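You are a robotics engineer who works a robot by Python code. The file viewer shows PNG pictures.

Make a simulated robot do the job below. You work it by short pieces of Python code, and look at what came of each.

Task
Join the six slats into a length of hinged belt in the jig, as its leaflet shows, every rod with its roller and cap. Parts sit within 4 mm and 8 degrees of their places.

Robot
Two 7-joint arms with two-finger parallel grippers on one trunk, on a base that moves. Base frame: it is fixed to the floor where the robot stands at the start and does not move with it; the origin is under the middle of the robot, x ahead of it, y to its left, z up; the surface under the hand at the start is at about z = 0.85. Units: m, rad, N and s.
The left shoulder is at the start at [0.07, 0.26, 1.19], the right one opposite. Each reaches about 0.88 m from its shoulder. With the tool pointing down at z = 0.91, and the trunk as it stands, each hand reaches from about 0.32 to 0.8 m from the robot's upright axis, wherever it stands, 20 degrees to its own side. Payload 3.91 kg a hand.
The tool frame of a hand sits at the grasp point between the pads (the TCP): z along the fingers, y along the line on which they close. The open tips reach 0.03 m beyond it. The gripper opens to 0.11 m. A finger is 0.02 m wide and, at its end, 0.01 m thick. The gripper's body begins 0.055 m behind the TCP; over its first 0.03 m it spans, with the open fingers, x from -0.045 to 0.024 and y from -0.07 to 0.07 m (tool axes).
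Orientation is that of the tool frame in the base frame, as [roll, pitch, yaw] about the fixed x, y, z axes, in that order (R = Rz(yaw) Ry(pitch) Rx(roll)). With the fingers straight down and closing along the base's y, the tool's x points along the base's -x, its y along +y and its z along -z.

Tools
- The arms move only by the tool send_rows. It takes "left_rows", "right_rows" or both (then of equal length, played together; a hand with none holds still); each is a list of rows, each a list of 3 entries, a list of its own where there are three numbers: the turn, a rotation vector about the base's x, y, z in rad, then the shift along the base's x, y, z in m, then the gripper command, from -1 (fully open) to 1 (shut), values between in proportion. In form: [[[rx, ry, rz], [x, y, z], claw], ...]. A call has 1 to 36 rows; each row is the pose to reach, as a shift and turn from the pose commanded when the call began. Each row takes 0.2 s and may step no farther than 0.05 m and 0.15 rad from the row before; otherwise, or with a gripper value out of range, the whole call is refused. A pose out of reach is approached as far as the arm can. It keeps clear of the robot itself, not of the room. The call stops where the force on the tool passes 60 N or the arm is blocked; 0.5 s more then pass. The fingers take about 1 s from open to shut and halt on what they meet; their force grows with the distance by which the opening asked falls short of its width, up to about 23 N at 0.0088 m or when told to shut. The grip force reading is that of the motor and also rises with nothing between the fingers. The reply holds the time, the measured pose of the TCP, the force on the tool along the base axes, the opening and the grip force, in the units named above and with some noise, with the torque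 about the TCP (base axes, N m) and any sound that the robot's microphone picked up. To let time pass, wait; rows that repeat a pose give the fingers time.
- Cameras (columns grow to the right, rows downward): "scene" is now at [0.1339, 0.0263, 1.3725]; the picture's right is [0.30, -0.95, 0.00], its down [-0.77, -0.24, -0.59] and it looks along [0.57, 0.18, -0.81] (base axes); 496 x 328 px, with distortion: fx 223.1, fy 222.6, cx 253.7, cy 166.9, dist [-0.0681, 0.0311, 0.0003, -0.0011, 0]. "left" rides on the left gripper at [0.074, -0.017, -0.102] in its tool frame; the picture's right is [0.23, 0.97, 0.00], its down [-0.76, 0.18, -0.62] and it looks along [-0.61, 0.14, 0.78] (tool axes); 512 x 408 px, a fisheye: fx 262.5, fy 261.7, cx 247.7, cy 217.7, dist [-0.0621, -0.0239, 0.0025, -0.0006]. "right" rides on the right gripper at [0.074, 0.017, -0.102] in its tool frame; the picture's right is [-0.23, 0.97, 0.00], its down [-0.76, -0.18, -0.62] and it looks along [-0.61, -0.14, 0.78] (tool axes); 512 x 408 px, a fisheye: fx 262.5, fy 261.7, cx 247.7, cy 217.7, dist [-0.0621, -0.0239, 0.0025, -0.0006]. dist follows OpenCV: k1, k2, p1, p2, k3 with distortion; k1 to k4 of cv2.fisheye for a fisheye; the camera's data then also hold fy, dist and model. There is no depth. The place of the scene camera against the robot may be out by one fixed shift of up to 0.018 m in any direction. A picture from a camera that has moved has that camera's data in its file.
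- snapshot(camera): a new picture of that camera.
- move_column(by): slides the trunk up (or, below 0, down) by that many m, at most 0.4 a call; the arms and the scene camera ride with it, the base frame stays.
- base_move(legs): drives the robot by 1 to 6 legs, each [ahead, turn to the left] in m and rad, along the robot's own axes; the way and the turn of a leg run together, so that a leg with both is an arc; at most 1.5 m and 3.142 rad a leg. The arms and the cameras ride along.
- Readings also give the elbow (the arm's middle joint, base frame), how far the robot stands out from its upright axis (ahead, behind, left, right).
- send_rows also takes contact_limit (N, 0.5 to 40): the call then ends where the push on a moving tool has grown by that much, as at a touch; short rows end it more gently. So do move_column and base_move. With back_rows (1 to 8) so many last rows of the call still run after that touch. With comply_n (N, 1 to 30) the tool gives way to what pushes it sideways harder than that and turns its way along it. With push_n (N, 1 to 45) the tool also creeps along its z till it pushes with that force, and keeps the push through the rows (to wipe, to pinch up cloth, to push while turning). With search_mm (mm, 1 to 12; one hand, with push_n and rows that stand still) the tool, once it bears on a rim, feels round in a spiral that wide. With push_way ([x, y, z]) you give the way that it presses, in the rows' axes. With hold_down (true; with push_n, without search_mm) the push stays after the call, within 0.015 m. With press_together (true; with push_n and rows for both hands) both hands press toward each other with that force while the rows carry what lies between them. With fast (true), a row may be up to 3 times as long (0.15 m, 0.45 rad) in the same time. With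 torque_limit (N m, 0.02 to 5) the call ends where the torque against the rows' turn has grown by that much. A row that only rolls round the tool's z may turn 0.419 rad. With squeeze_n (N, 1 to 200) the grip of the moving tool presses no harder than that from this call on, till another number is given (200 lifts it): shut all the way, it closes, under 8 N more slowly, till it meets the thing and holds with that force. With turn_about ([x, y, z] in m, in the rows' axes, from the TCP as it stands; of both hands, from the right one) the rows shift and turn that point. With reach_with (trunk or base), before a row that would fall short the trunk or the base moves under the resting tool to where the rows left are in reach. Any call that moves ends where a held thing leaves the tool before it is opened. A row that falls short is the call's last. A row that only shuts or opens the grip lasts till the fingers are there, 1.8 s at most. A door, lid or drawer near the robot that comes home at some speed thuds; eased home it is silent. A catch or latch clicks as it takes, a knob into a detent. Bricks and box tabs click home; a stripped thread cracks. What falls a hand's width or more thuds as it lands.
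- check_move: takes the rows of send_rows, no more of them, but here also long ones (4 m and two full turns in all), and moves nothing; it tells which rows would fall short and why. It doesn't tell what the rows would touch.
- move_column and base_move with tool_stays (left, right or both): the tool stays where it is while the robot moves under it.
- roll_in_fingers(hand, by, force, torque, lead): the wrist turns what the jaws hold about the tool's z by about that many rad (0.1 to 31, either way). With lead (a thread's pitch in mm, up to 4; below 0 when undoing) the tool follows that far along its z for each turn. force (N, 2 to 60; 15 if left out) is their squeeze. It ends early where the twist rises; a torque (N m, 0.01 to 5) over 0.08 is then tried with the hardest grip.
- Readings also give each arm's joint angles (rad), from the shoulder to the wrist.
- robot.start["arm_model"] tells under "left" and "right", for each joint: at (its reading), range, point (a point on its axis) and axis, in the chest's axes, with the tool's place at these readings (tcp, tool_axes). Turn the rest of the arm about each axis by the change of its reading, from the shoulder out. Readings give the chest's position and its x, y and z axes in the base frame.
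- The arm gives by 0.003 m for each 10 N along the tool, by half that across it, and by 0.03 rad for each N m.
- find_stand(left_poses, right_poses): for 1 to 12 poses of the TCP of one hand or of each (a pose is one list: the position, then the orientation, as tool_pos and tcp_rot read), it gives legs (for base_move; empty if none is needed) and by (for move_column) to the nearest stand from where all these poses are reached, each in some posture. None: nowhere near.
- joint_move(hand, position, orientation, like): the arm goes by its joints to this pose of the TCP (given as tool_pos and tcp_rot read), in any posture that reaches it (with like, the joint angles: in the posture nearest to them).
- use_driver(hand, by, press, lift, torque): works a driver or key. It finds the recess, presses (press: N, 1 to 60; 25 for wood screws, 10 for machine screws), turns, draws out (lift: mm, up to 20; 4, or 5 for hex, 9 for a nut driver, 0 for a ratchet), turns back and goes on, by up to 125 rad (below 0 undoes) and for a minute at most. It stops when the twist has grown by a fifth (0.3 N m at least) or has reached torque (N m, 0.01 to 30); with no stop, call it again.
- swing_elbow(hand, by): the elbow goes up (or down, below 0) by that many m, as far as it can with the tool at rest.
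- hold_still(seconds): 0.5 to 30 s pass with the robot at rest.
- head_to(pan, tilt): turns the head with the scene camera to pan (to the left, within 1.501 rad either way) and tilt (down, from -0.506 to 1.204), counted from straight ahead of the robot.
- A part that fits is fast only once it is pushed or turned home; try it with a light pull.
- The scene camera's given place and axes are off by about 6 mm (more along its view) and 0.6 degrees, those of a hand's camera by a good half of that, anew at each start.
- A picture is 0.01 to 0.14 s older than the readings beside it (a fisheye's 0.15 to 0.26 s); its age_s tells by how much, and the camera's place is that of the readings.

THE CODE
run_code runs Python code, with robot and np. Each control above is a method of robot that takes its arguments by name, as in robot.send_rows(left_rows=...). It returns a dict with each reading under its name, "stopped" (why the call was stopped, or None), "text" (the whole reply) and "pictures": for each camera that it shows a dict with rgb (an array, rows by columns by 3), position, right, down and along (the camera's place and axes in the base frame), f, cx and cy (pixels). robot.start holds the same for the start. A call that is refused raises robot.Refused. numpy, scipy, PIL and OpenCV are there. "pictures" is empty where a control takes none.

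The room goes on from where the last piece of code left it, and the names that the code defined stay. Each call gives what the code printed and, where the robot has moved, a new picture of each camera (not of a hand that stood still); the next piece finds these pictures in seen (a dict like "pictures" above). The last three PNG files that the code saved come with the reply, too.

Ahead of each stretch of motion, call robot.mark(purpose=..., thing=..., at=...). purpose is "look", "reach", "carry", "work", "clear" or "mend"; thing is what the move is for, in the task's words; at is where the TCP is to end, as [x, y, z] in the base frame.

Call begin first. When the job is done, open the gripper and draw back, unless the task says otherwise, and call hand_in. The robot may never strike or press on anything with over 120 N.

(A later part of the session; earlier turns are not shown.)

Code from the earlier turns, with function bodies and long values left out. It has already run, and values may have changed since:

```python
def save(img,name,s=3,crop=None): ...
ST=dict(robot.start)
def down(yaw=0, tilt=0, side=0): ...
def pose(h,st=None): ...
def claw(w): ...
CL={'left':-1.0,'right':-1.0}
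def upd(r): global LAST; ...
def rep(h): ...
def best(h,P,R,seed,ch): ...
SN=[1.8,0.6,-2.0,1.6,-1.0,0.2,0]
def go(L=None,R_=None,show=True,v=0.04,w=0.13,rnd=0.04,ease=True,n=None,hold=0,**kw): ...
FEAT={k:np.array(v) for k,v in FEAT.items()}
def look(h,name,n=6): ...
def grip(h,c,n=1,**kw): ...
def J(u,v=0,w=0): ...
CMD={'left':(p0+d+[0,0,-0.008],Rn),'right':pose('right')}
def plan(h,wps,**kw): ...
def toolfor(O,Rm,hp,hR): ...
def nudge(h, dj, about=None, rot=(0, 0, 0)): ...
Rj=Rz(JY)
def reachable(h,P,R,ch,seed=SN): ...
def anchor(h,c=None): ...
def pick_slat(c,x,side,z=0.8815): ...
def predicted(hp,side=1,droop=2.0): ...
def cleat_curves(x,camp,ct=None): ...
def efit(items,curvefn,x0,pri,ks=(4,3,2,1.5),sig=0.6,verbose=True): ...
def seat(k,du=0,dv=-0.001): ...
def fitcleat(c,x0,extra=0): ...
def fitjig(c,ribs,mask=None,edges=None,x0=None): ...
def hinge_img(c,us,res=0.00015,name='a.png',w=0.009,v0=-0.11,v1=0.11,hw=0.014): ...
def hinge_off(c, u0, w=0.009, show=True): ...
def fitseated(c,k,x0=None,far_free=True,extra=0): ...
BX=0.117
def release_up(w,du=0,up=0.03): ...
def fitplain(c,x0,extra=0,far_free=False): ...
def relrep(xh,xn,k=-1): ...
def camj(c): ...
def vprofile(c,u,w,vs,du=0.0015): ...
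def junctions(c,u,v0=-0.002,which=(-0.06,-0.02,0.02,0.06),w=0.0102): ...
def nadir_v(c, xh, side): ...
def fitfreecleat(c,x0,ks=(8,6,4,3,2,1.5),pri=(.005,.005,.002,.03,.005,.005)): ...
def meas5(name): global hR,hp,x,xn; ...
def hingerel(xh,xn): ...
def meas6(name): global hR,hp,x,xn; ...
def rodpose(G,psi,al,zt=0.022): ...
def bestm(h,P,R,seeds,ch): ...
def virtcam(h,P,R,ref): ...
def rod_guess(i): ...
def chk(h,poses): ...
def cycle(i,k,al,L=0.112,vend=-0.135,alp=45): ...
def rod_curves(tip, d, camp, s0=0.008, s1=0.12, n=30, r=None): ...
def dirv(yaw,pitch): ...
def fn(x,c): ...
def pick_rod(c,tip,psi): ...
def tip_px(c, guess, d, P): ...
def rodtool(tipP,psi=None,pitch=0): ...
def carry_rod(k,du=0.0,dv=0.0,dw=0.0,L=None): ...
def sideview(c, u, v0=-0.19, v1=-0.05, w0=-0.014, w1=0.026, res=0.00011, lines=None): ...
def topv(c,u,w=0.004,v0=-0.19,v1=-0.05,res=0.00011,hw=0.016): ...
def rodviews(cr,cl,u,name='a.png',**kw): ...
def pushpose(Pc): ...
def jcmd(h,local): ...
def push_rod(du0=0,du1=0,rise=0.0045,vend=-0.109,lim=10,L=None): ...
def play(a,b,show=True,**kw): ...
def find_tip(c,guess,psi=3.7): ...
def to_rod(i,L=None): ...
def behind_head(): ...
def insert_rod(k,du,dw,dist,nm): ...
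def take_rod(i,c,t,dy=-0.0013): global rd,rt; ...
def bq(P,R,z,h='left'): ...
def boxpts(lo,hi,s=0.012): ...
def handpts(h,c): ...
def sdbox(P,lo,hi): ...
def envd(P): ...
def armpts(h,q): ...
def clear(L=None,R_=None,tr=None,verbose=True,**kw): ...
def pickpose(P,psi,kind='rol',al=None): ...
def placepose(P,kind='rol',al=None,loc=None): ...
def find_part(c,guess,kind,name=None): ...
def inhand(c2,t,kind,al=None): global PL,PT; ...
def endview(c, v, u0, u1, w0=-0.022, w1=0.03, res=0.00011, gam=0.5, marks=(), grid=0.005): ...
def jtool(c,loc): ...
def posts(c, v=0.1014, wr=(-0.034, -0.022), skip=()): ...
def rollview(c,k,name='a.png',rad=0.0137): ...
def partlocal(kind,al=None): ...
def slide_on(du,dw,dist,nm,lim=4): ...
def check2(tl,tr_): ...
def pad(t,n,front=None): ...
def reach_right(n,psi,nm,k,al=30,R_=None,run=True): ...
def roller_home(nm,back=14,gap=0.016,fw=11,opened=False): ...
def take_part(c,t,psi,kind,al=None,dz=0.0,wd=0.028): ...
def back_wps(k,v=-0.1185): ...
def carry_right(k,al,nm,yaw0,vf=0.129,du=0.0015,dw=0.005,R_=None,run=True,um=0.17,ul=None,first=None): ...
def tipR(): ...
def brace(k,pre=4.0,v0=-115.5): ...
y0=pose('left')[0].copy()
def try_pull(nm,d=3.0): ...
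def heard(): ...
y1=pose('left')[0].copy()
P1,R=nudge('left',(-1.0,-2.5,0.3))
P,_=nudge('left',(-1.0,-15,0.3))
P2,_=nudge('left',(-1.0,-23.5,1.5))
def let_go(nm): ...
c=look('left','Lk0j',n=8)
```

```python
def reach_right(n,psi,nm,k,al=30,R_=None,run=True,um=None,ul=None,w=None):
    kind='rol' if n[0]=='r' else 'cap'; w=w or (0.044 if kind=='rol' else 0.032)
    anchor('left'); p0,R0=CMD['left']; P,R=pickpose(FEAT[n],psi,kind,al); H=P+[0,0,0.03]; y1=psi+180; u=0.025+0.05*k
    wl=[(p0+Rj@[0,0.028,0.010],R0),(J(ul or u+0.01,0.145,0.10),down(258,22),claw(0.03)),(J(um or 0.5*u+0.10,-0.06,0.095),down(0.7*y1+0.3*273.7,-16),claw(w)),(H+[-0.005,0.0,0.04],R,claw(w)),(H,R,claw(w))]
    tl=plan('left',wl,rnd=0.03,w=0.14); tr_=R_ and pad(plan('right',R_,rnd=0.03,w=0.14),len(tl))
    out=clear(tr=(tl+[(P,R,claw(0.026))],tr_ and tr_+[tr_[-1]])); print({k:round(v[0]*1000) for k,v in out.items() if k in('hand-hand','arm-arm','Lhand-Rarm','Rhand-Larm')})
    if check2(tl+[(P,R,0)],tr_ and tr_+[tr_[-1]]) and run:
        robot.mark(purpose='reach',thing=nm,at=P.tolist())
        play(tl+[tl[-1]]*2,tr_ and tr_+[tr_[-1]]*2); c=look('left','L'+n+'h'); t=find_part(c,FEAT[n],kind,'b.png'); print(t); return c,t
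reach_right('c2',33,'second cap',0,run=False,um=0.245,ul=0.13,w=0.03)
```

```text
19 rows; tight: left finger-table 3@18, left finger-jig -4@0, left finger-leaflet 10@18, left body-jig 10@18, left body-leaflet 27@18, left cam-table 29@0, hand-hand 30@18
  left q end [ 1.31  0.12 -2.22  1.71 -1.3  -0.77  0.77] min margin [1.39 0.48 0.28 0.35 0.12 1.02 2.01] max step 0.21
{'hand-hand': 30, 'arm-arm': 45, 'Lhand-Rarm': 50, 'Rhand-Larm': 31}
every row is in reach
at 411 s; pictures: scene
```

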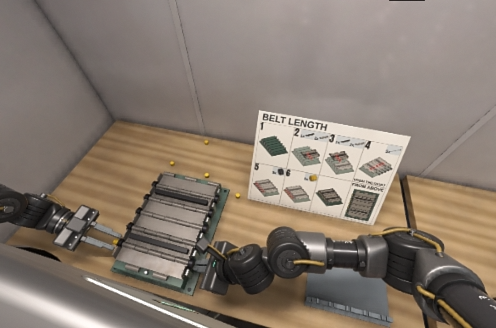

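```python
c,t=reach_right('c2',36,'second cap',0,um=0.245,ul=0.13,w=0.03); print(heard()); save(c['rgb'],'a.png',2)
```

```text
19 rows; tight: left finger-table 3@18, left finger-jig -4@0, left finger-leaflet 10@18, left body-jig 13@18, left body-leaflet 24@18, left cam-table 29@0
  left q end [ 1.31  0.1  -2.23  1.69 -1.31 -0.73  0.83] min margin [1.38 0.46 0.27 0.35 0.12 1.02 1.97] max step 0.21
{'hand-hand': 31, 'arm-arm': 47, 'Lhand-Rarm': 49, 'Rhand-Larm': 34}
every row is in reach
t 414.9 rows 20 stopped: None
left p [0.5878 0.1767 0.9154] rpy [180.  -30.3  36.3] F [0.3, 0.4, 0.2] T [-0.02, 0.02, 0.0] w 0.0299 gf 0.1
   err mm [1.8 1.  2.2] deg [ 0.16 -0.27  0.25] q [ 1.44  0.04 -2.33  1.78 -1.28 -0.64  0.95] chest z 1.3744
[0.5958 0.1809 0.863 ]
[]
at 417 s; pictures: scene, left, b.png, a.png
```

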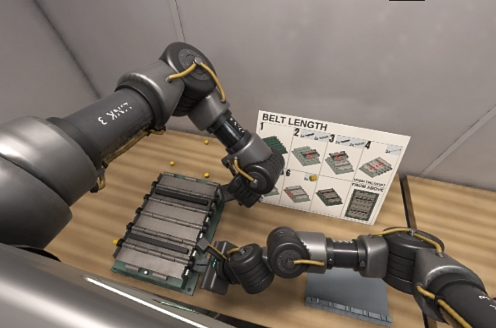

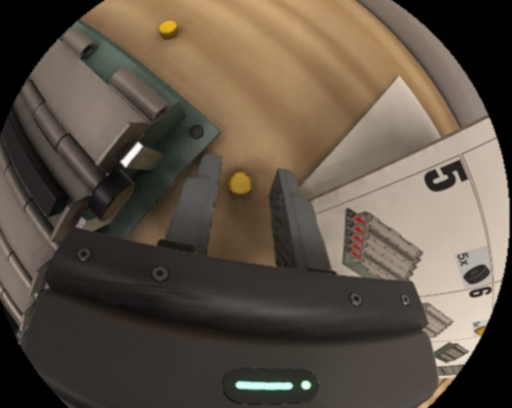

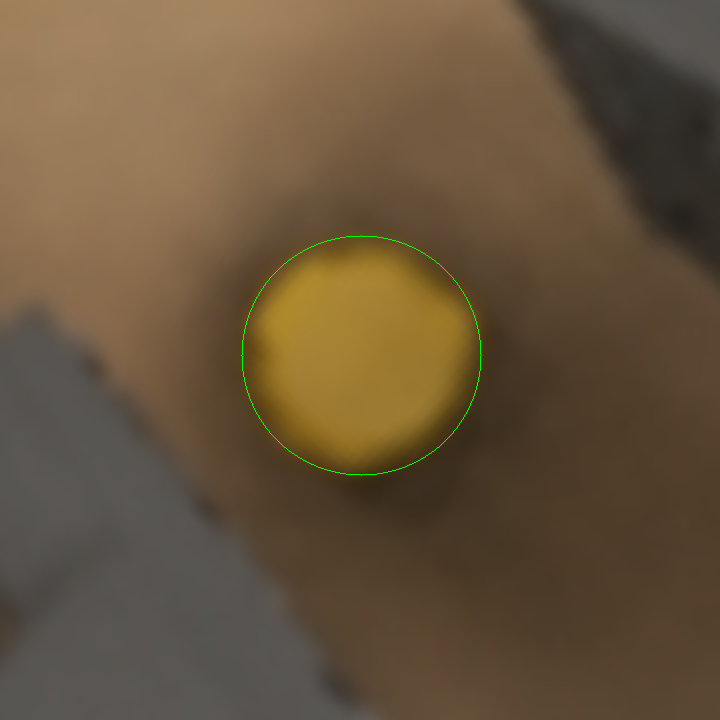

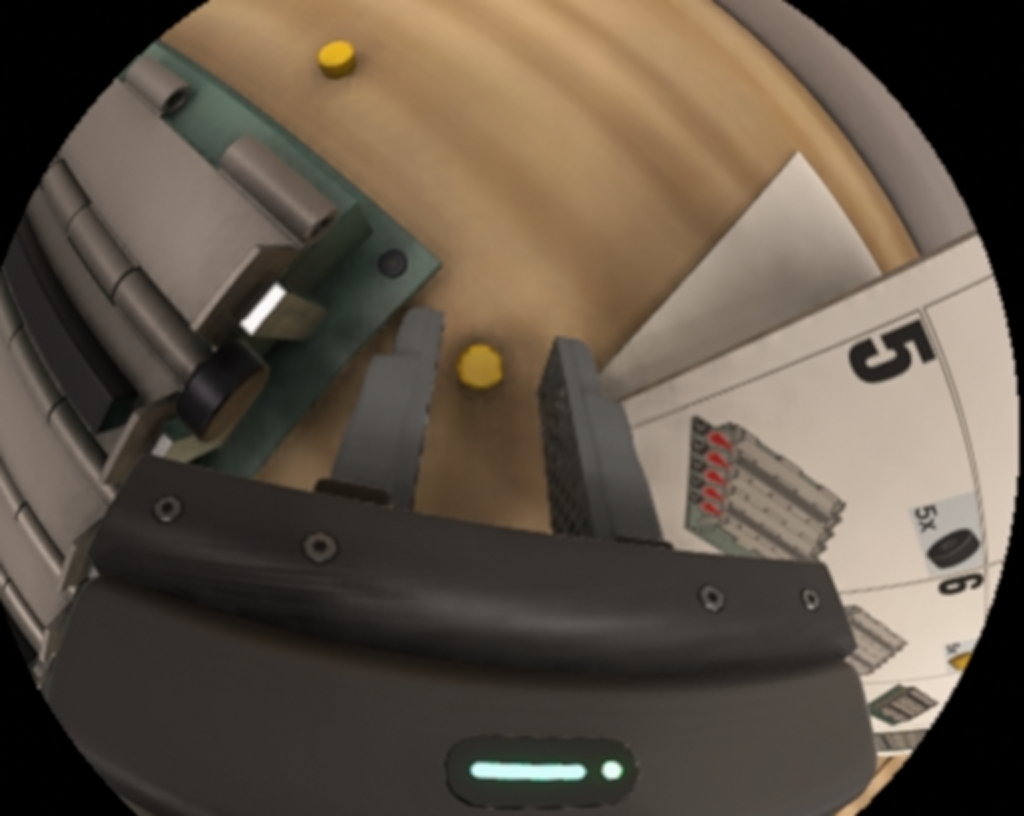

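```python
take_part(c,t,36,'cap',30,dz=-0.0005,wd=0.026); c2=look('left','Lc2g'); inhand(c2,t,'cap',30); find_part(c2,t,'cap','b.png')
def step_wps(k,pre=0.007):
    anchor('right'); p,R=CMD['right']; u=0.025+0.05*k
    return [(p+Rj@[0,-0.010,0.001],R),pushpose(J(u+0.001,-0.127,0.004)),pushpose(J(u+0.001,-0.117,0.004)),pushpose(J(u+0.001,-0.1155+pre,0.004))]
def carry_right(k,al,nm,yaw0,vf=0.129,du=0.0015,dw=0.005,R_=None,run=True,um=0.17,ul=None,first=None,wl=None):
    u=0.025+0.05*k; Pp,Rp=placepose(J(u+du,vf,dw),al=al,loc=PL); p,R=CMD['left']; ul=max(u,0.10) if ul is None else ul
    wl=(wl or [(p+(np.array([0,0,0.075]) if first is None else first),R),(J(um,-0.04,0.092),down(0.65*yaw0+0.35*273.7,-12)),(J(ul,0.145,0.082),down(260,32))])+[(Pp+Rj@[0,0.028,0.018],Rp),(Pp,Rp)]
    tl=plan('left',wl,rnd=0.025,w=0.14); tr_=None
    if R_:
        tr_=plan('right',R_,rnd=0.004,v=0.012); tr_=pad(tr_,len(tl),(*CMD['right'],CL['right']))
    clear(tr=(tl,tr_))
    if check2(tl,tr_) and run:
        robot.mark(purpose='carry',thing=nm,at=Pp.tolist())
        play(tl+[tl[-1]]*3,tr_ and tr_+[tr_[-1]]*3); return True
carry_right(1,30,'second cap, to the second rod',216,vf=0.127,du=0.002,dw=0.0055,R_=step_wps(1),um=0.24,ul=0.14,run=False)
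```

```text
t 418.7 rows 5 stopped: None
left p [0.5883 0.1762 0.8845] rpy [-179.9  -30.4   36.4] F [-0.4, 0.2, 0.1] T [-0.01, 0.0, -0.01] w 0.0269 gf 0.0
   err mm [3.3 0.9 1.8] deg [ 0.31 -0.3   0.43] q [ 1.38  0.03 -2.37  1.7  -1.22 -0.66  0.9 ] chest z 1.3743
t 419.7 stopped None
left p [0.5884 0.1759 0.8846] rpy [-179.9  -30.4   36.4] F [-0.1, -0.3, 0.3] T [0.0, 0.0, -0.03] w 0.0142 gf 22.8
part face in tool [-8.6  1.3 35.1]
18 rows; tight: left finger-table 16@0, left finger-jig 5@17, left finger-leaflet 24@0, left body-jig 21@0, left cam-table 24@17, right finger-jig -9@17
  left q end [ 0.49  1.39 -1.51  1.39 -0.45  1.04  0.11] min margin [1.37 0.47 0.29 0.4  0.11 0.94 1.97] max step 0.19
  right q end [ 0.78  0.01 -1.66  1.68 -0.59 -0.58 -2.16] min margin [1.85 0.41 0.8  0.7  0.87 1.3  0.81] max step 0.03
every row is in reach
at 423 s; pictures: scene, left, b.png
```

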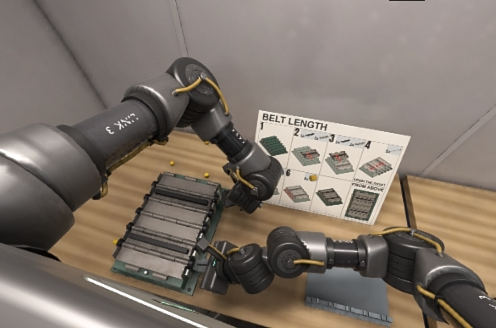

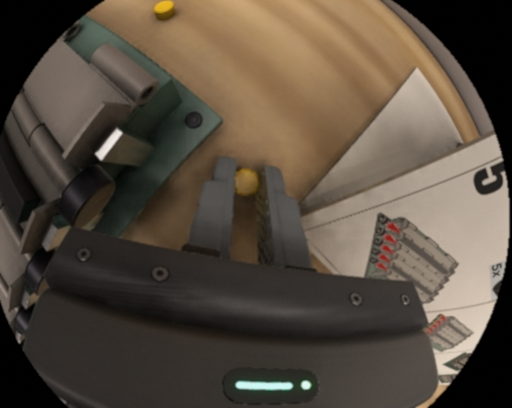

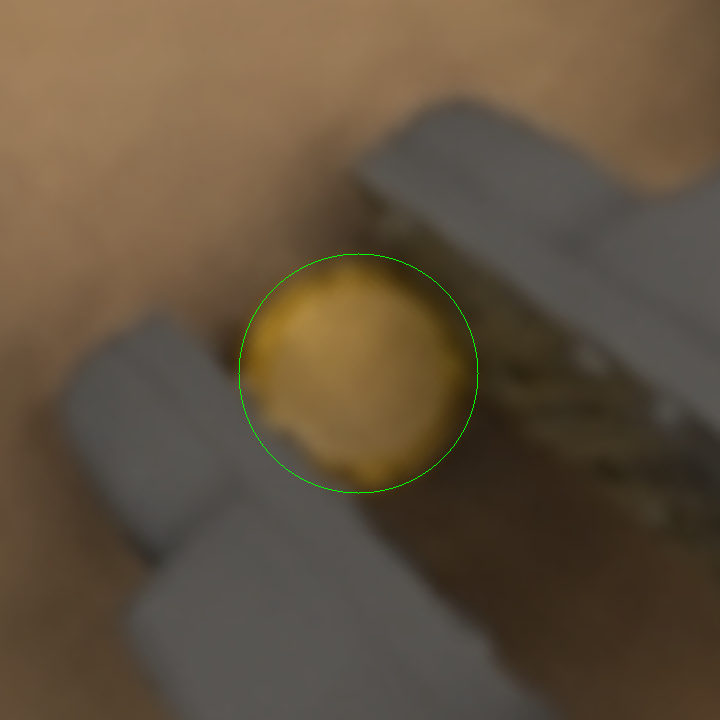

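```python
if carry_right(1,30,'second cap, to the second rod',216,vf=0.127,du=0.002,dw=0.0055,R_=step_wps(1),um=0.24,ul=0.14):
    c=look('left','Lk1a',n=10); rollview(c,1,rad=0.0073); print('right fingertip',tipR())
```

```text
18 rows; tight: left finger-table 16@0, left finger-jig 5@17, left finger-leaflet 24@0, left body-jig 21@0, left cam-table 24@17, right finger-jig -9@17
  left q end [ 0.49  1.39 -1.51  1.39 -0.45  1.04  0.11] min margin [1.37 0.47 0.29 0.4  0.11 0.94 1.97] max step 0.19
  right q end [ 0.78  0.01 -1.66  1.68 -0.59 -0.58 -2.16] min margin [1.85 0.41 0.8  0.7  0.87 1.3  0.81] max step 0.03
every row is in reach
t 432.1 rows 21 stopped: None
left p [0.3715 0.4943 0.9199] rpy [179.7  59.6  93.4] F [-0.4, -0.1, 0.0] T [0.05, 0.0, 0.04] w 0.0142 gf 22.9
   err mm [-0.7  2.6  3.5] deg [ 0.42 -0.14 -0.03] q [ 1.    1.39 -2.21  1.43 -0.07  1.05  0.34] chest z 1.3696
right p [0.3941 0.1882 0.9176] rpy [179.6 -43.   94.2] F [1.0, -16.7, 0.5] T [-0.26, -0.02, -0.01] w 0.0034 gf 0.0
   err mm [ 1.4 -6.1 -1.7] deg [-1.95 -0.41  0.23] q [ 0.85 -0.   -1.73  1.7  -0.59 -0.58 -2.06] chest z 1.3696
posts [0 1 2 3 4 5] width [14.2 14.4 14.4 14.1 14.3 14.6] resid [ 0.2 -0.  -0.2 -0.1 -0.   0.2] u0 2.1 v 102.8
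part back [ 77.8 142.9   8. ] face [ 77.8 128.9   7.9] cam [ 62.6 284.    8.6] rod u 77.1  du -0.7  face to posts 26.1
right fingertip [  77.  -115.2    1.3]
at 434 s; pictures: scene, right, left, a.png
```

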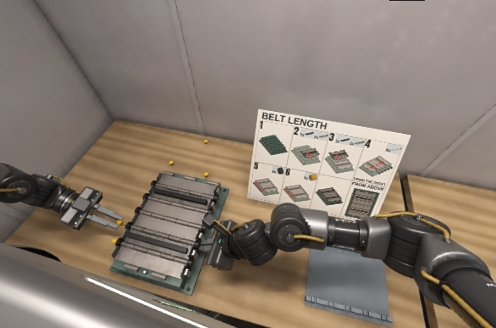

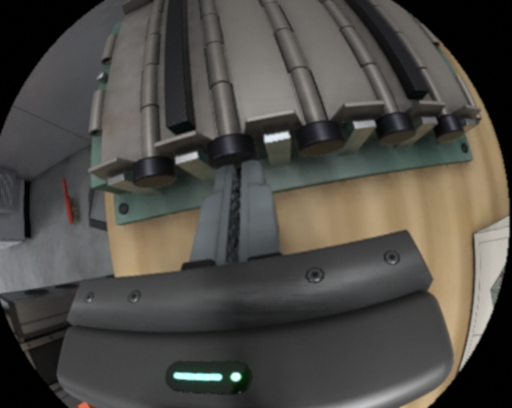

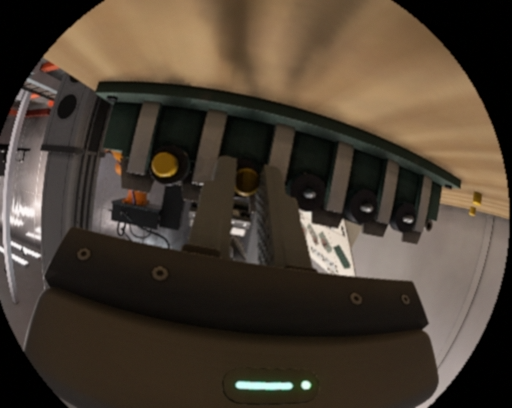

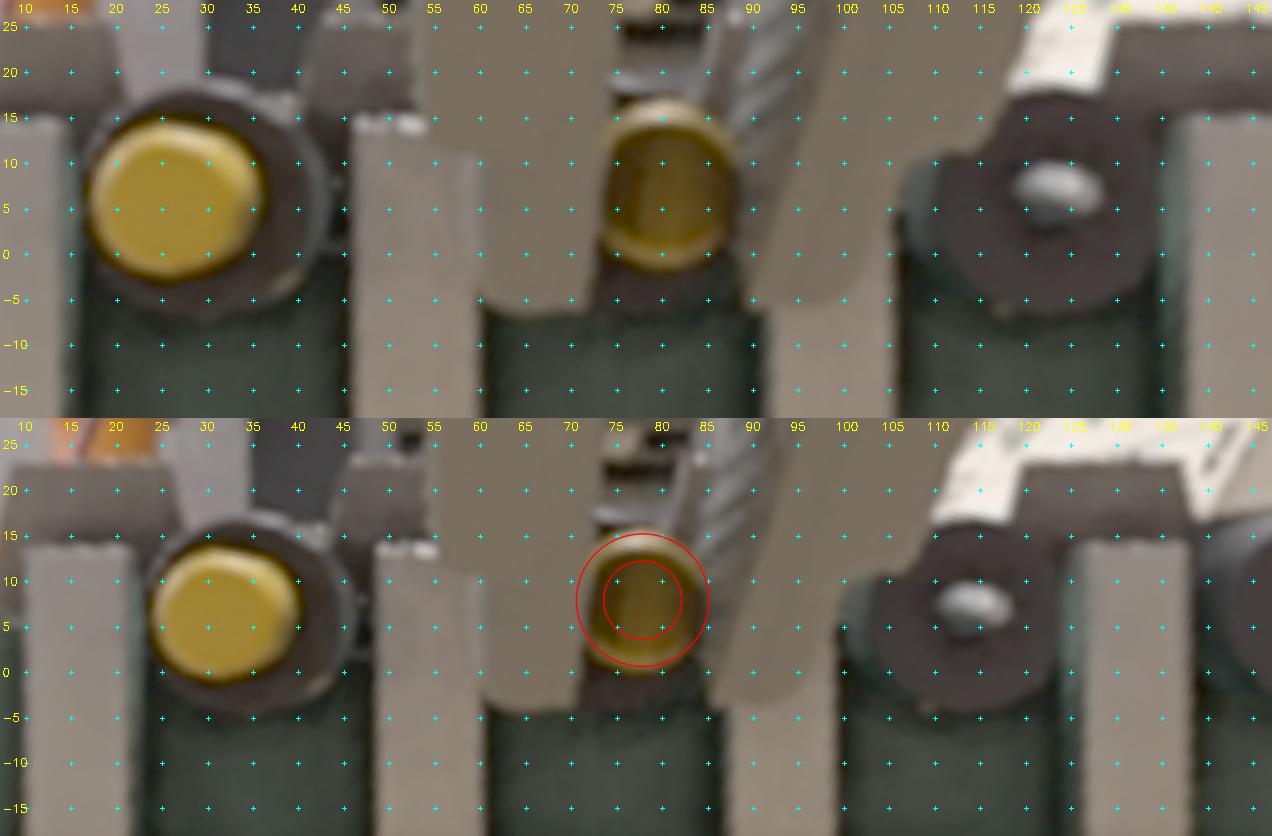

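```python
P,R=nudge('left',(-1.2,-4.5,-1.0)); go(L=[(P,R)],v=0.005,hold=2); c=look('left','Lk1b',n=8); rollview(c,1,rad=0.0073)
```

```text
t 435.5 rows 5 stopped: None
left p [0.3721 0.489  0.9181] rpy [179.7  59.6  93.3] F [-0.1, -0.7, -0.7] T [0.0, 0.0, 0.01] w 0.0142 gf 23.1
   err mm [0.8 1.8 2.7] deg [ 0.36 -0.11 -0.19] q [ 0.99  1.39 -2.21  1.44 -0.06  1.04  0.34] chest z 1.3696
posts [0 1 2 3 4 5] width [14.1 14.3 14.3 14.1 14.3 14.6] resid [ 0.2  0.  -0.2 -0.1 -0.   0.2] u0 1.1 v 102.2
part back [ 75.8 137.5   6.9] face [ 75.8 123.5   6.8] cam [ 60.7 278.6   7.3] rod u 76.1  du 0.4  face to posts 21.3
at 439 s; pictures: scene, left, a.png
```

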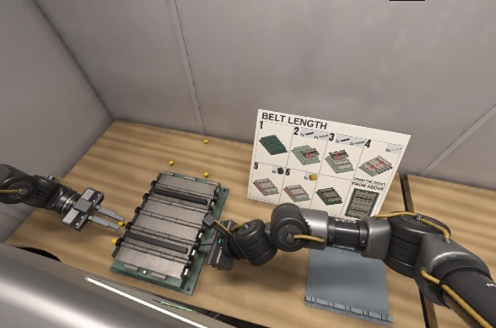

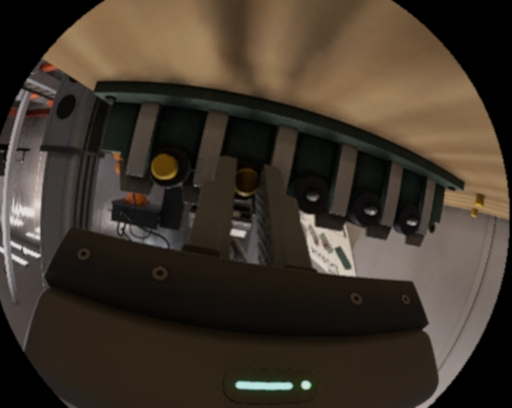

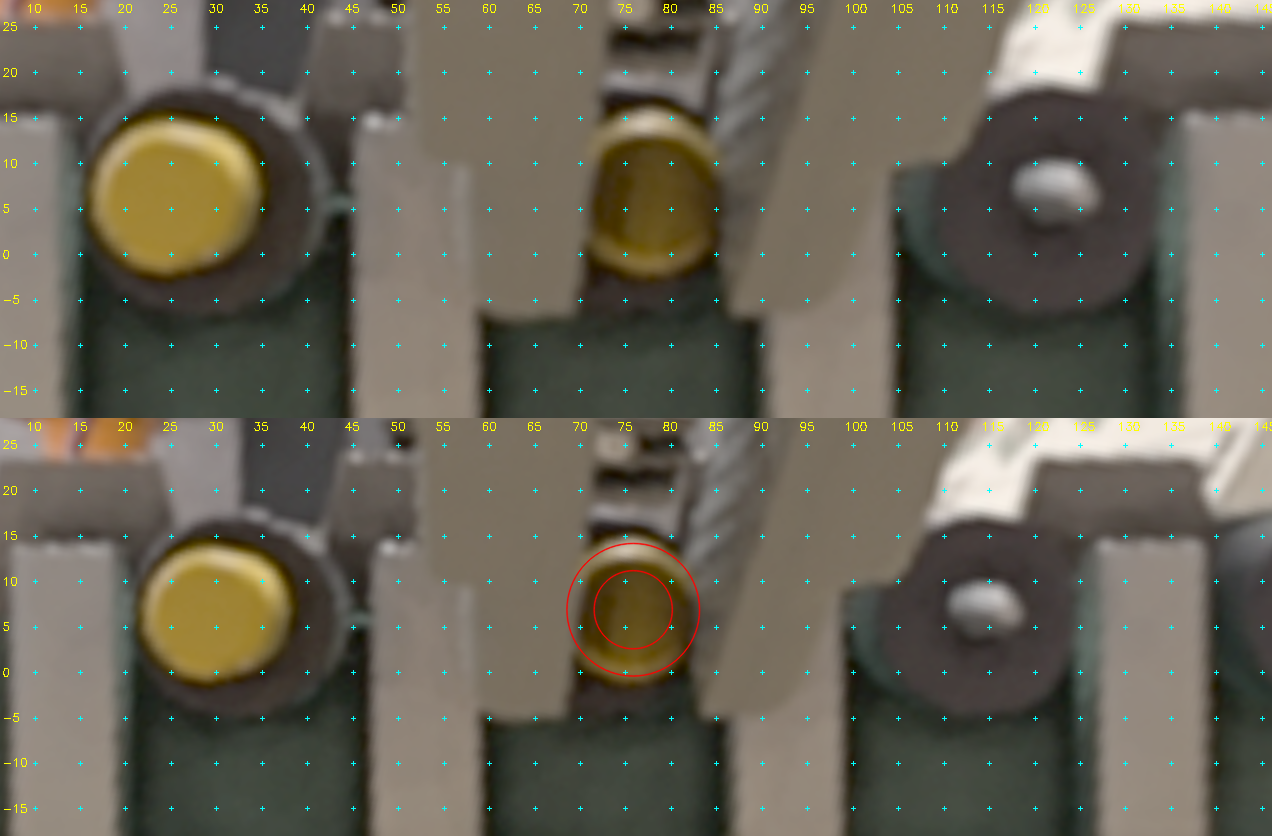

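```python
def press_cap(k,nm,du,dw,gap):
    y1=pose('left')[0].copy(); s=gap-7.5
    P1,R=nudge('left',(du,-2.5,dw)); P,_=nudge('left',(du,-s-1.5,dw)); P2,_=nudge('left',(du,-s-10.5,dw+1.5))
    robot.mark(purpose='work',thing=nm+', pressed onto its rod',at=P.tolist())
    go(L=[(P1,R),(P,R),(P2,R)],v=0.003,rnd=0.001,contact_limit=11,ease=False); h=LAST.get('heard'); rep('right'); print('travel',(Rj.T@(pose('left')[0]-y1)*1000).round(1),'right tip',tipR())
    if h=='snap': let_go(nm)
    c=look('left','Lk%dz'%k,n=8); rollview(c,k,rad=0.0073); return h
press_cap(1,'second cap',0,0.3,21.3)
```

```text
t 441.5 rows 9 stopped: stopped in row 8 (left hand): the force on the tool changed by as much as was asked; the commanded pose now li
heard: snap
left p [0.3726 0.4757 0.9167] rpy [179.7  59.9  93.2] F [-1.1, 0.8, 3.4] T [-0.07, 0.01, -0.01] w 0.0142 gf 22.9
   err mm [-0.3 12.8 -0.5] deg [ 0.13 -0.12 -0.31] q [ 0.99  1.39 -2.19  1.48 -0.07  1.    0.34] chest z 1.3699
right p [0.3938 0.188  0.9171] rpy [179.5 -42.7  94.3] F [0.5, -3.4, -0.7] T [-0.05, 0.0, -0.01] w 0.0034 gf 0.1
travel [ -0.4 -13.3  -1.4] right tip [  76.8 -115.5    0.7]
t 443.4 stopped None
left p [0.373  0.474  0.9183] rpy [179.7  59.7  93.3] F [-0.5, -0.3, 0.7] T [0.0, -0.02, 0.04] w 0.024 gf 0.0
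heard []
posts [0 1 2 3 4 5] width [14.  14.3 14.2 14.1 14.3 14.5] resid [ 0.2 -0.  -0.2 -0.2 -0.   0.2] u0 2.6 v 101.9
part back [ 77.5 122.7   6.4] face [ 77.5 108.7   6.4] cam [ 62.3 263.8   6.7] rod u 77.6  du 0.1  face to posts 6.8
at 446 s; pictures: scene, left, a.png
```

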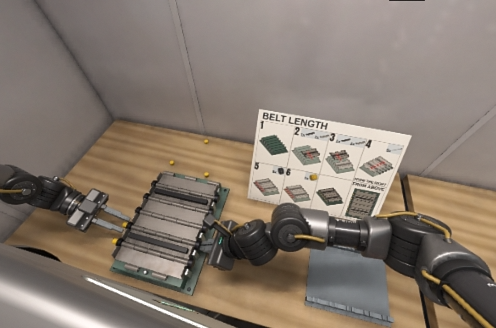

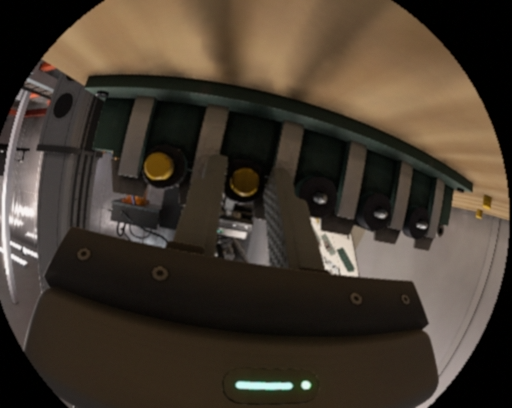

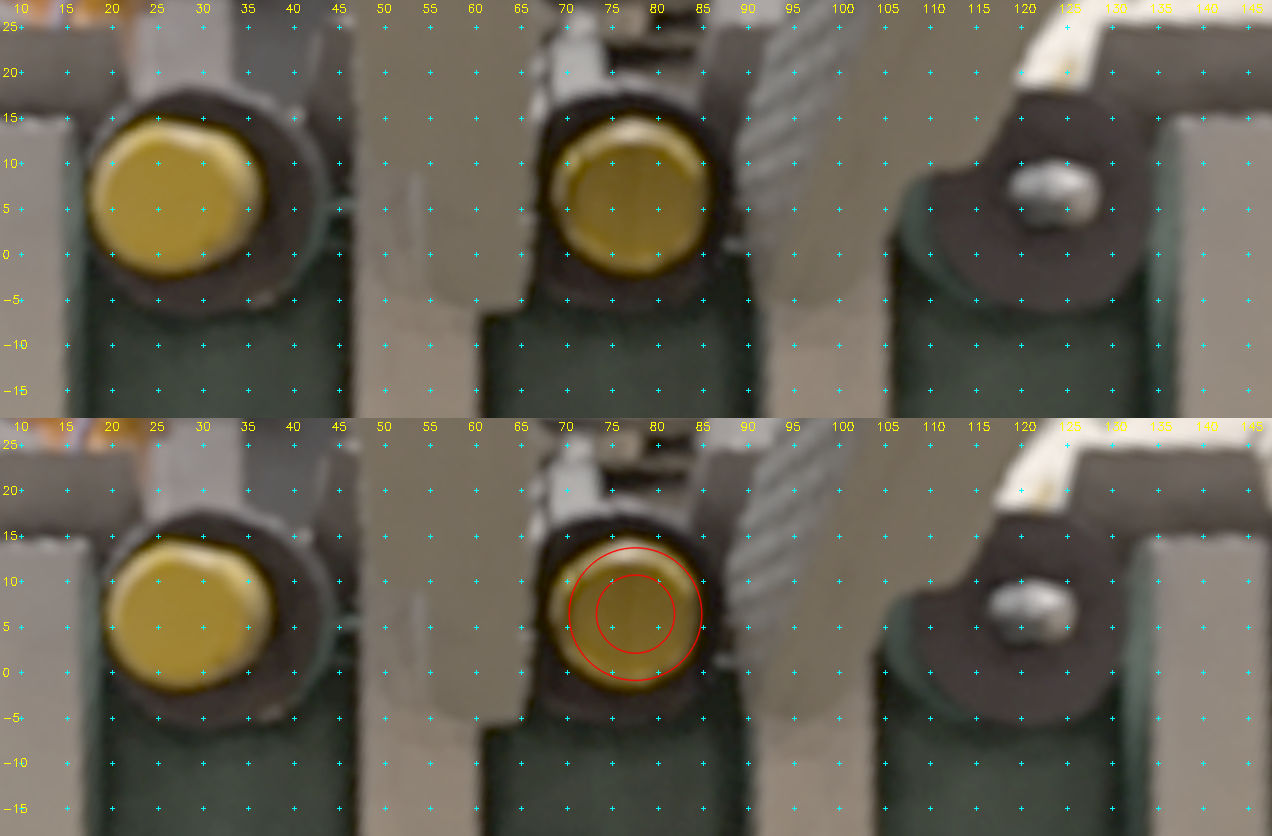

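```python
def try_pick(n,psi,al):
    P,R=pickpose(FEAT[n],psi,'cap',al); out=[]
    for dz in (0,0.07):
        b=best('left',P+[0,0,dz],R,SN,[BX,0,1.372]); out.append('%s m%.2f q7 %.1f q5 %.1f'%('ok' if b[0]<0.002 else '%3.0f'%(b[0]*1000),-b[1],b[2][6],b[2][4]))
        if dz==0: q=b[2]
    pts=armpts('left',q); A=np.vstack([np.linspace(pts[3],pts[4],8),np.linspace(pts[4],pts[5],3),np.linspace(pts[5],pts[6],3)])
    hp={k:P+v@R.T for k,v in handpts('left',claw(0.03)).items()}
    s=', '.join('%s-%s %.0f'%(k,o,d.min()*1000) for k,Q in hp.items() for o,d in envd(Q).items() if d.min()<0.04 and o!='table')
    s+=' '+', '.join('arm-%s %.0f'%(o,d.min()*1000-60) for o,d in envd(A).items() if d.min()<0.11)
    print(n,psi,al,out,'|',s)
for ps in (-70,100,110,120): try_pick('c4',ps,30)
for ps in (-120,-110,115,125,135,150,165,180): try_pick('c3',ps,30)
for ps in (0,20,40,60): try_pick('c5',ps,45)
for ps in (0,20,40): try_pick('c5',ps,38)
```

```text
c4 -70 30 ['ok m0.53 q7 -2.5 q5 -0.5', 'ok m0.53 q7 -2.5 q5 -0.7'] | finger-jig 35, body-jig 23 
c4 100 30 ['ok m0.24 q7 0.9 q5 -1.2', 'ok m0.16 q7 1.0 q5 -1.3'] | finger-jig 33, body-jig 4 
c4 110 30 ['ok m0.20 q7 1.0 q5 -1.3', 'ok m0.13 q7 1.1 q5 -1.3'] | finger-jig 32, body-jig 16 
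c4 120 30 ['ok m0.17 q7 1.0 q5 -1.3', 'ok m0.10 q7 1.2 q5 -1.4'] | finger-jig 32, body-jig 27 
c3 -120 30 ['ok m0.20 q7 2.8 q5 -1.3', 'ok m0.06 q7 -2.9 q5 -0.7'] | finger-jig 16, body-jig 22 
c3 -110 30 ['ok m0.18 q7 -2.8 q5 -0.6', 'ok m0.19 q7 -2.8 q5 -0.8'] | finger-jig 16, body-jig 11 
c3 115 30 ['ok m0.11 q7 1.3 q5 -1.4', 'ok m0.09 q7 1.5 q5 -1.4'] | finger-jig 13, body-jig 8, body-leaflet 25 arm-leaflet -9
c3 125 30 ['ok m0.09 q7 1.4 q5 -1.4', 'ok m0.08 q7 1.5 q5 -1.4'] | finger-jig 14, body-jig 17, body-leaflet 20 arm-leaflet -15
c3 135 30 ['ok m0.09 q7 1.4 q5 -1.4', 'ok m0.07 q7 1.6 q5 -1.4'] | finger-jig 15, body-jig 26, body-leaflet 28 arm-leaflet -16, arm-wall 46
c3 150 30 ['  5 m0.04 q7 1.6 q5 -1.3', 'ok m0.07 q7 1.7 q5 -1.4'] | finger-jig 18, body-jig 38, body-wall 37 arm-leaflet -5, arm-wall 40
c3 165 30 [' 22 m0.04 q7 1.7 q5 -1.4', 'ok m0.09 q7 1.8 q5 -1.4'] | finger-jig 23, body-wall 32 arm-leaflet 15, arm-wall 34
c3 180 30 [' 24 m0.04 q7 2.1 q5 -1.1', 'ok m0.10 q7 2.0 q5 -1.3'] | finger-jig 29, body-wall 39 arm-wall 35
c5 0 45 ['ok m0.88 q7 -1.4 q5 -0.1', 'ok m0.90 q7 -1.3 q5 -0.3'] | finger-wall 28 arm-jig 47
c5 20 45 ['ok m0.88 q7 -1.1 q5 -0.3', 'ok m0.88 q7 -0.9 q5 -0.5'] | finger-wall 20 
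c5 40 45 ['ok m0.82 q7 -0.6 q5 -0.6', 'ok m0.52 q7 -0.1 q5 -0.9'] | finger-wall 14, body-wall 25 
c5 60 45 ['ok m0.51 q7 -0.2 q5 -1.0', 'ok m0.24 q7 0.3 q5 -1.2'] | finger-wall 12, body-wall -1, cam-wall 39 arm-leaflet 48, arm-wall 36
c5 0 38 ['ok m0.89 q7 -1.3 q5 -0.3', 'ok m0.89 q7 -1.2 q5 -0.5'] | finger-wall 28, cam-wall 29 
c5 20 38 ['ok m0.89 q7 -1.0 q5 -0.5', 'ok m0.76 q7 -0.8 q5 -0.7'] | finger-wall 19, cam-wall 27 
c5 40 38 ['ok m0.69 q7 -0.5 q5 -0.8', 'ok m0.50 q7 -0.2 q5 -1.0'] | finger-wall 14, body-wall 18, cam-wall 27
at 446 s; pictures: none, as the robot has not moved
```

```python
def reach_via(n,psi,al,nm,mids,run=True,w=0.03,up=(0,0,0.04)):
    anchor('left'); p0,R0=CMD['left']; P,R=pickpose(FEAT[n],psi,'cap',al); H=P+[0,0,0.03]
    wl=[(p0+Rj@[0,0.028,0.008],R0)]+[(np.array(p),r,claw(w)) for p,r in mids]+[(H+up,R,claw(w)),(H,R,claw(w))]
    tl=plan('left',wl,rnd=0.03,w=0.14); out=clear(tr=(tl+[(P,R,claw(0.026))],None)); print({k:round(v[0]*1000) for k,v in out.items() if k in('hand-hand','arm-arm','Lhand-Rarm','Rhand-Larm','left arm-leaflet','left arm-wall')})
    if check2(tl+[(P,R,0)],None) and run:
        robot.mark(purpose='reach',thing=nm,at=P.tolist())
        play(tl+[tl[-1]]*2,None); print(heard()); c=look('left','L'+n+'h'); t=find_part(c,FEAT[n],'cap','b.png'); print(t); return c,t
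reach_via('c4',115,30,'third cap',[((0.52,0.53,0.965),down(283,20))],run=False)
```

```text
16 rows; tight: left finger-table 3@15, left finger-jig -2@0, left body-jig 22@15
  left q end [ 1.27  0.39 -2.1   0.79 -1.34 -0.08  0.95] min margin [1.52 0.8  0.42 0.75 0.06 0.99 1.93] max step 0.17
{'left arm-leaflet': 128, 'left arm-wall': 56, 'hand-hand': 228, 'arm-arm': 264, 'Lhand-Rarm': 273, 'Rhand-Larm': 213}
every row is in reach
at 446 s; pictures: scene
```

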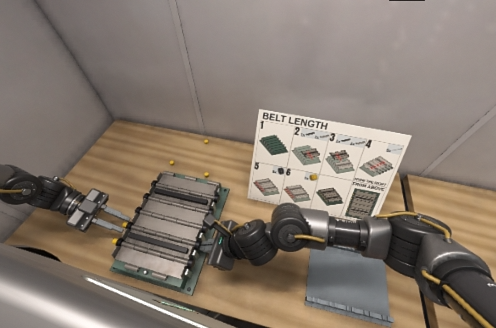

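```python
c,t=reach_via('c4',115,30,'third cap',[((0.52,0.53,0.965),down(283,20))])
```

```text
16 rows; tight: left finger-table 3@15, left finger-jig -2@0, left body-jig 22@15
  left q end [ 1.27  0.39 -2.1   0.79 -1.34 -0.08  0.95] min margin [1.52 0.8  0.42 0.75 0.06 0.99 1.93] max step 0.17
{'left arm-leaflet': 128, 'left arm-wall': 56, 'hand-hand': 228, 'arm-arm': 264, 'Lhand-Rarm': 273, 'Rhand-Larm': 213}
every row is in reach
t 450.1 rows 17 stopped: None
left p [0.6538 0.4529 0.9112] rpy [-179.7  -30.4  114.9] F [0.2, -0.5, -0.1] T [-0.01, -0.01, 0.02] w 0.0298 gf 0.1
   err mm [-0.5 -1.5 -2. ] deg [0.29 0.39 0.07] q [ 1.35  0.42 -2.15  0.92 -1.36 -0.05  1.03] chest z 1.3699
[]
[0.6497 0.4664 0.863 ]
at 452 s; pictures: scene, left, b.png
```

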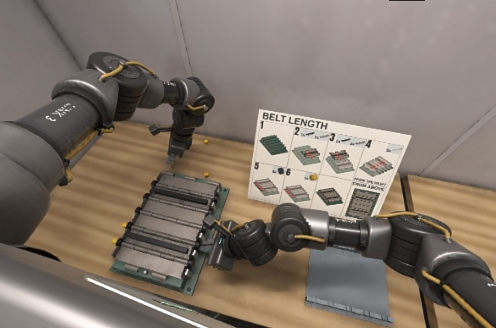

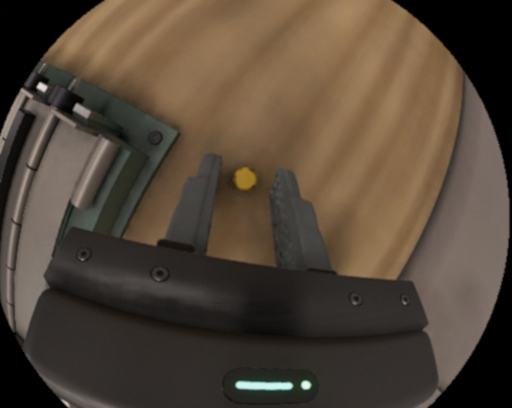

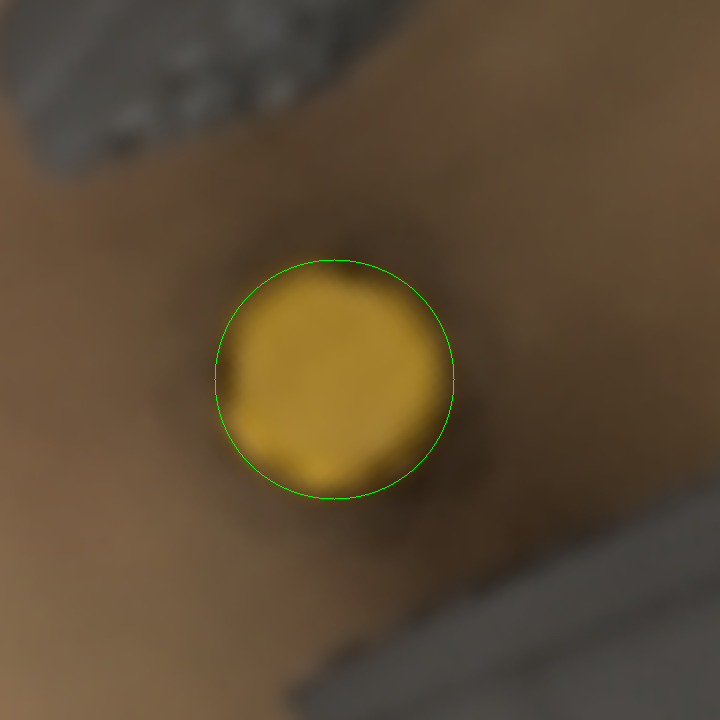

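```python
take_part(c,t,115,'cap',30,dz=0.0,wd=0.027); c2=look('left','Lc4g'); inhand(c2,t,'cap',30); find_part(c2,t,'cap','b.png')
p,R=CMD['left']
if 0.013<ST['left_grip_width']<0.015 and carry_right(2,30,'third cap, to the middle rod',0,vf=0.1255,du=0.0018,dw=0.005,R_=step_wps(2),wl=[(p+[0,0.005,0.06],R),(np.array([0.55,0.54,0.96]),down(283,20))]):
    c=look('left','Lk2a',n=10); rollview(c,2,rad=0.0073); print('right fingertip',tipR())
```

```text
t 453.3 rows 5 stopped: None
left p [0.654  0.4572 0.8841] rpy [-179.7  -30.3  114.7] F [0.2, 0.0, -0.1] T [-0.02, 0.04, -0.01] w 0.0268 gf 0.0
   err mm [-0.1  1.   0.9] deg [ 0.19  0.34 -0.16] q [ 1.28  0.37 -2.18  0.77 -1.31 -0.02  0.96] chest z 1.3699
t 454.3 stopped None
left p [0.6542 0.457  0.8842] rpy [-179.7  -30.3  114.7] F [-0.2, 0.1, -1.1] T [0.02, 0.0, -0.03] w 0.0141 gf 22.6
part face in tool [-8.2  0.9 34.7]
16 rows; tight: left finger-table 16@0, left finger-jig 3@15, left body-jig 29@0, left cam-table 24@15, right finger-jig -9@15
  left q end [ 0.6   1.31 -1.48  1.28 -0.65  1.06  0.05] min margin [1.51 0.82 0.46 0.81 0.06 0.92 1.96] max step 0.17
  right q end [ 0.86 -0.   -1.65  1.58 -0.6  -0.45 -2.14] min margin [1.94 0.4  0.85 0.79 0.86 1.43 0.85] max step 0.03
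every row is in reach
t 462.3 rows 19 stopped: None
left p [0.4232 0.4953 0.9159] rpy [-179.5   59.6   94.1] F [-0.1, -0.3, -0.8] T [-0.03, -0.03, 0.03] w 0.014 gf 23.2
   err mm [ 0.7  2.3 -0.2] deg [ 0.34  0.3  -0.1 ] q [ 0.87  1.31 -1.92  1.3  -0.3   1.1   0.27] chest z 1.3742
right p [0.4439 0.1914 0.9176] rpy [179.5 -42.3  94.4] F [1.2, -13.5, 0.3] T [-0.16, 0.01, -0.04] w 0.0034 gf 0.0
   err mm [ 1.3 -6.1 -1.7] deg [-2.63 -0.54  0.33] q [ 0.91 -0.02 -1.7   1.57 -0.61 -0.45 -2.08] chest z 1.3742
posts [0 1 2 3 4 5] width [14.2 14.2 14.4 14.4 14.3 14.3] resid [ 0.2 -0.1 -0.1 -0.2 -0.   0.2] u0 2.7 v 102.6
part back [127.5 141.9   4.1] face [127.5 127.9   4. ] cam [112.8 282.5   4.9] rod u 127.7  du 0.2  face to posts 25.2
right fingertip [ 126.9 -115.4    1. ]
at 463 s; pictures: scene, right, left, b.png, a.png
```

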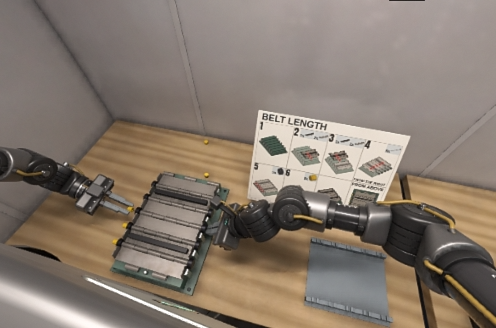

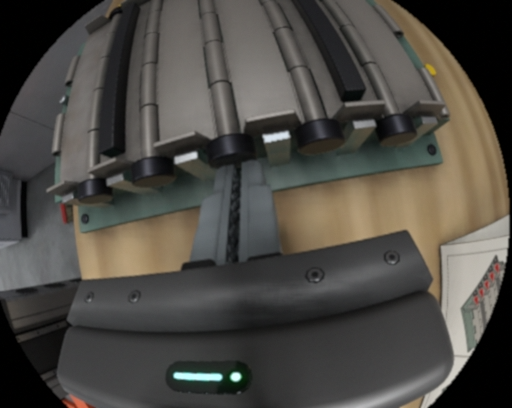

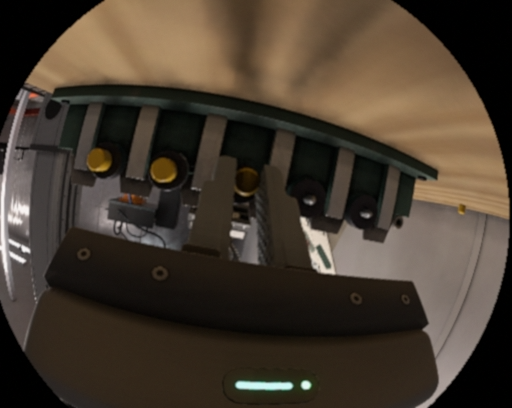

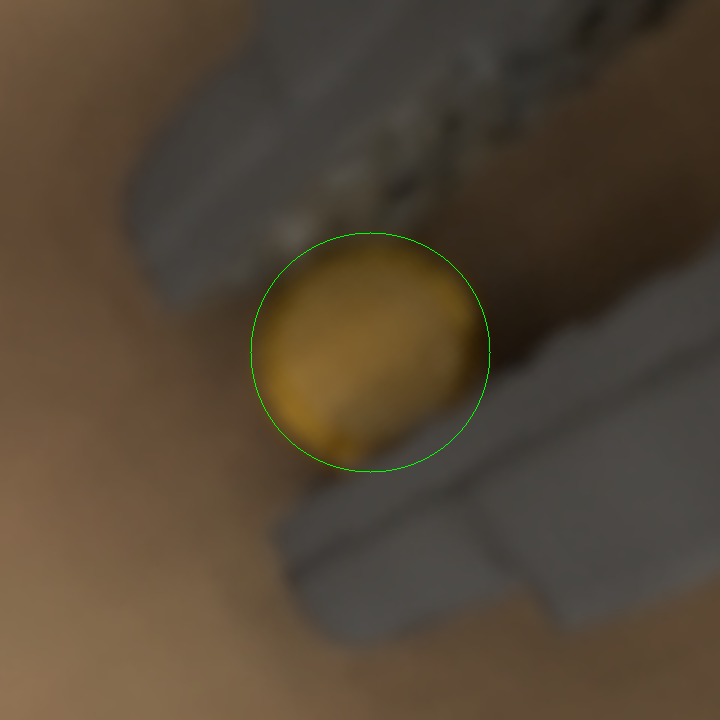

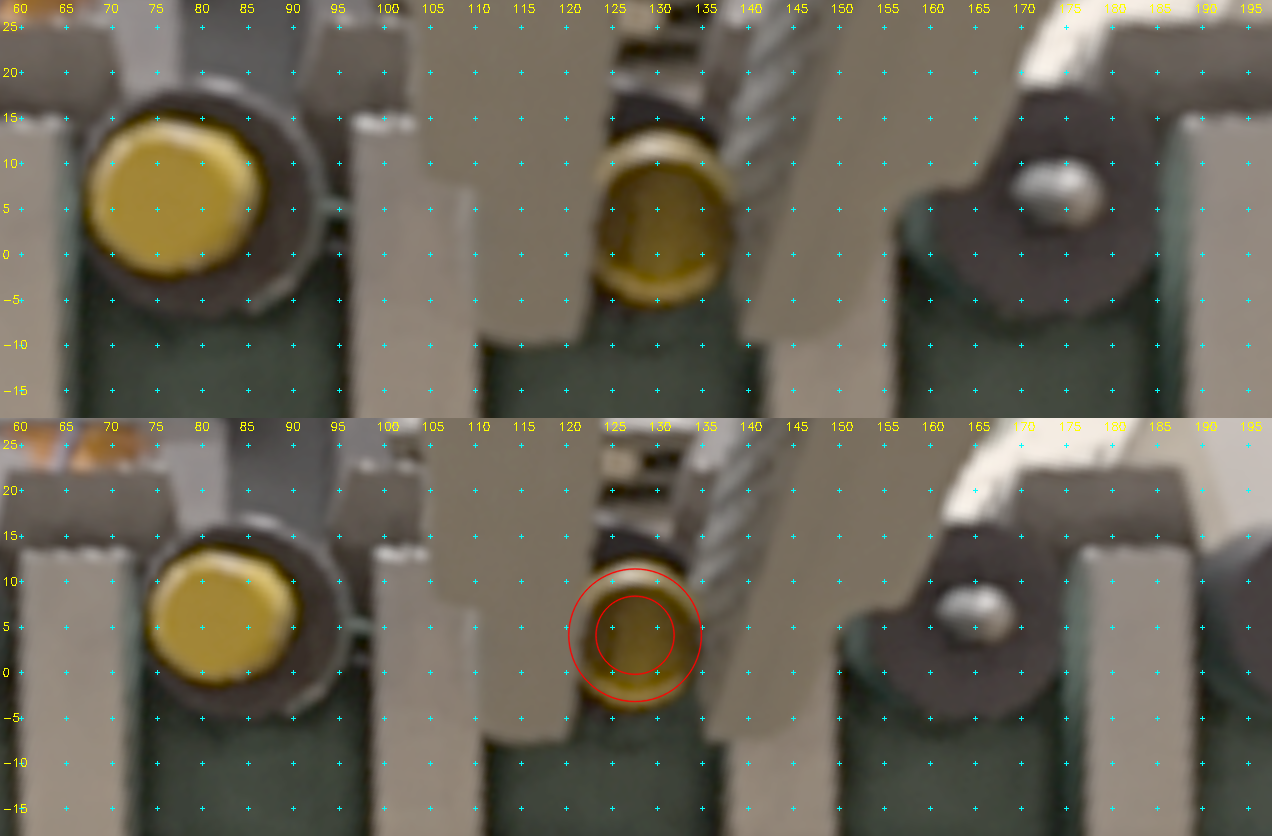

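```python
P,R=nudge('left',(-0.9,-4.0,2.3)); Pr,Rr=nudge('right',(0,1.2,0)); go(L=[(P,R)],R_=[(Pr,Rr)],v=0.005,hold=2); c=look('left','Lk2b',n=8); rollview(c,2,rad=0.0073)
```

```text
t 463.9 rows 5 stopped: None
left p [0.4225 0.4891 0.9177] rpy [-179.5   59.7   94. ] F [0.0, 0.2, 0.0] T [0.01, -0.01, -0.02] w 0.014 gf 23.1
   err mm [ 0.7  0.2 -0.7] deg [ 0.28  0.3  -0.21] q [ 0.87  1.32 -1.91  1.32 -0.3   1.08  0.28] chest z 1.3742
right p [0.4446 0.1928 0.918 ] rpy [179.5 -42.3  94.4] F [0.6, -14.6, -1.0] T [-0.25, 0.02, 0.03] w 0.0034 gf 0.0
   err mm [ 2.1 -5.9 -1.3] deg [-2.68 -0.55  0.33] q [ 0.91 -0.02 -1.7   1.57 -0.62 -0.45 -2.08] chest z 1.3742
posts [0 1 2 3 4 5] width [14.2 14.1 14.3 14.3 14.2 14.3] resid [ 0.2 -0.1 -0.1 -0.2 -0.   0.2] u0 2.9 v 102.0
part back [126.8 135.5   7.3] face [126.7 121.5   7.2] cam [112.1 276.1   8.1] rod u 127.9  du 1.2  face to posts 19.5
at 464 s; pictures: scene, left, a.png
```

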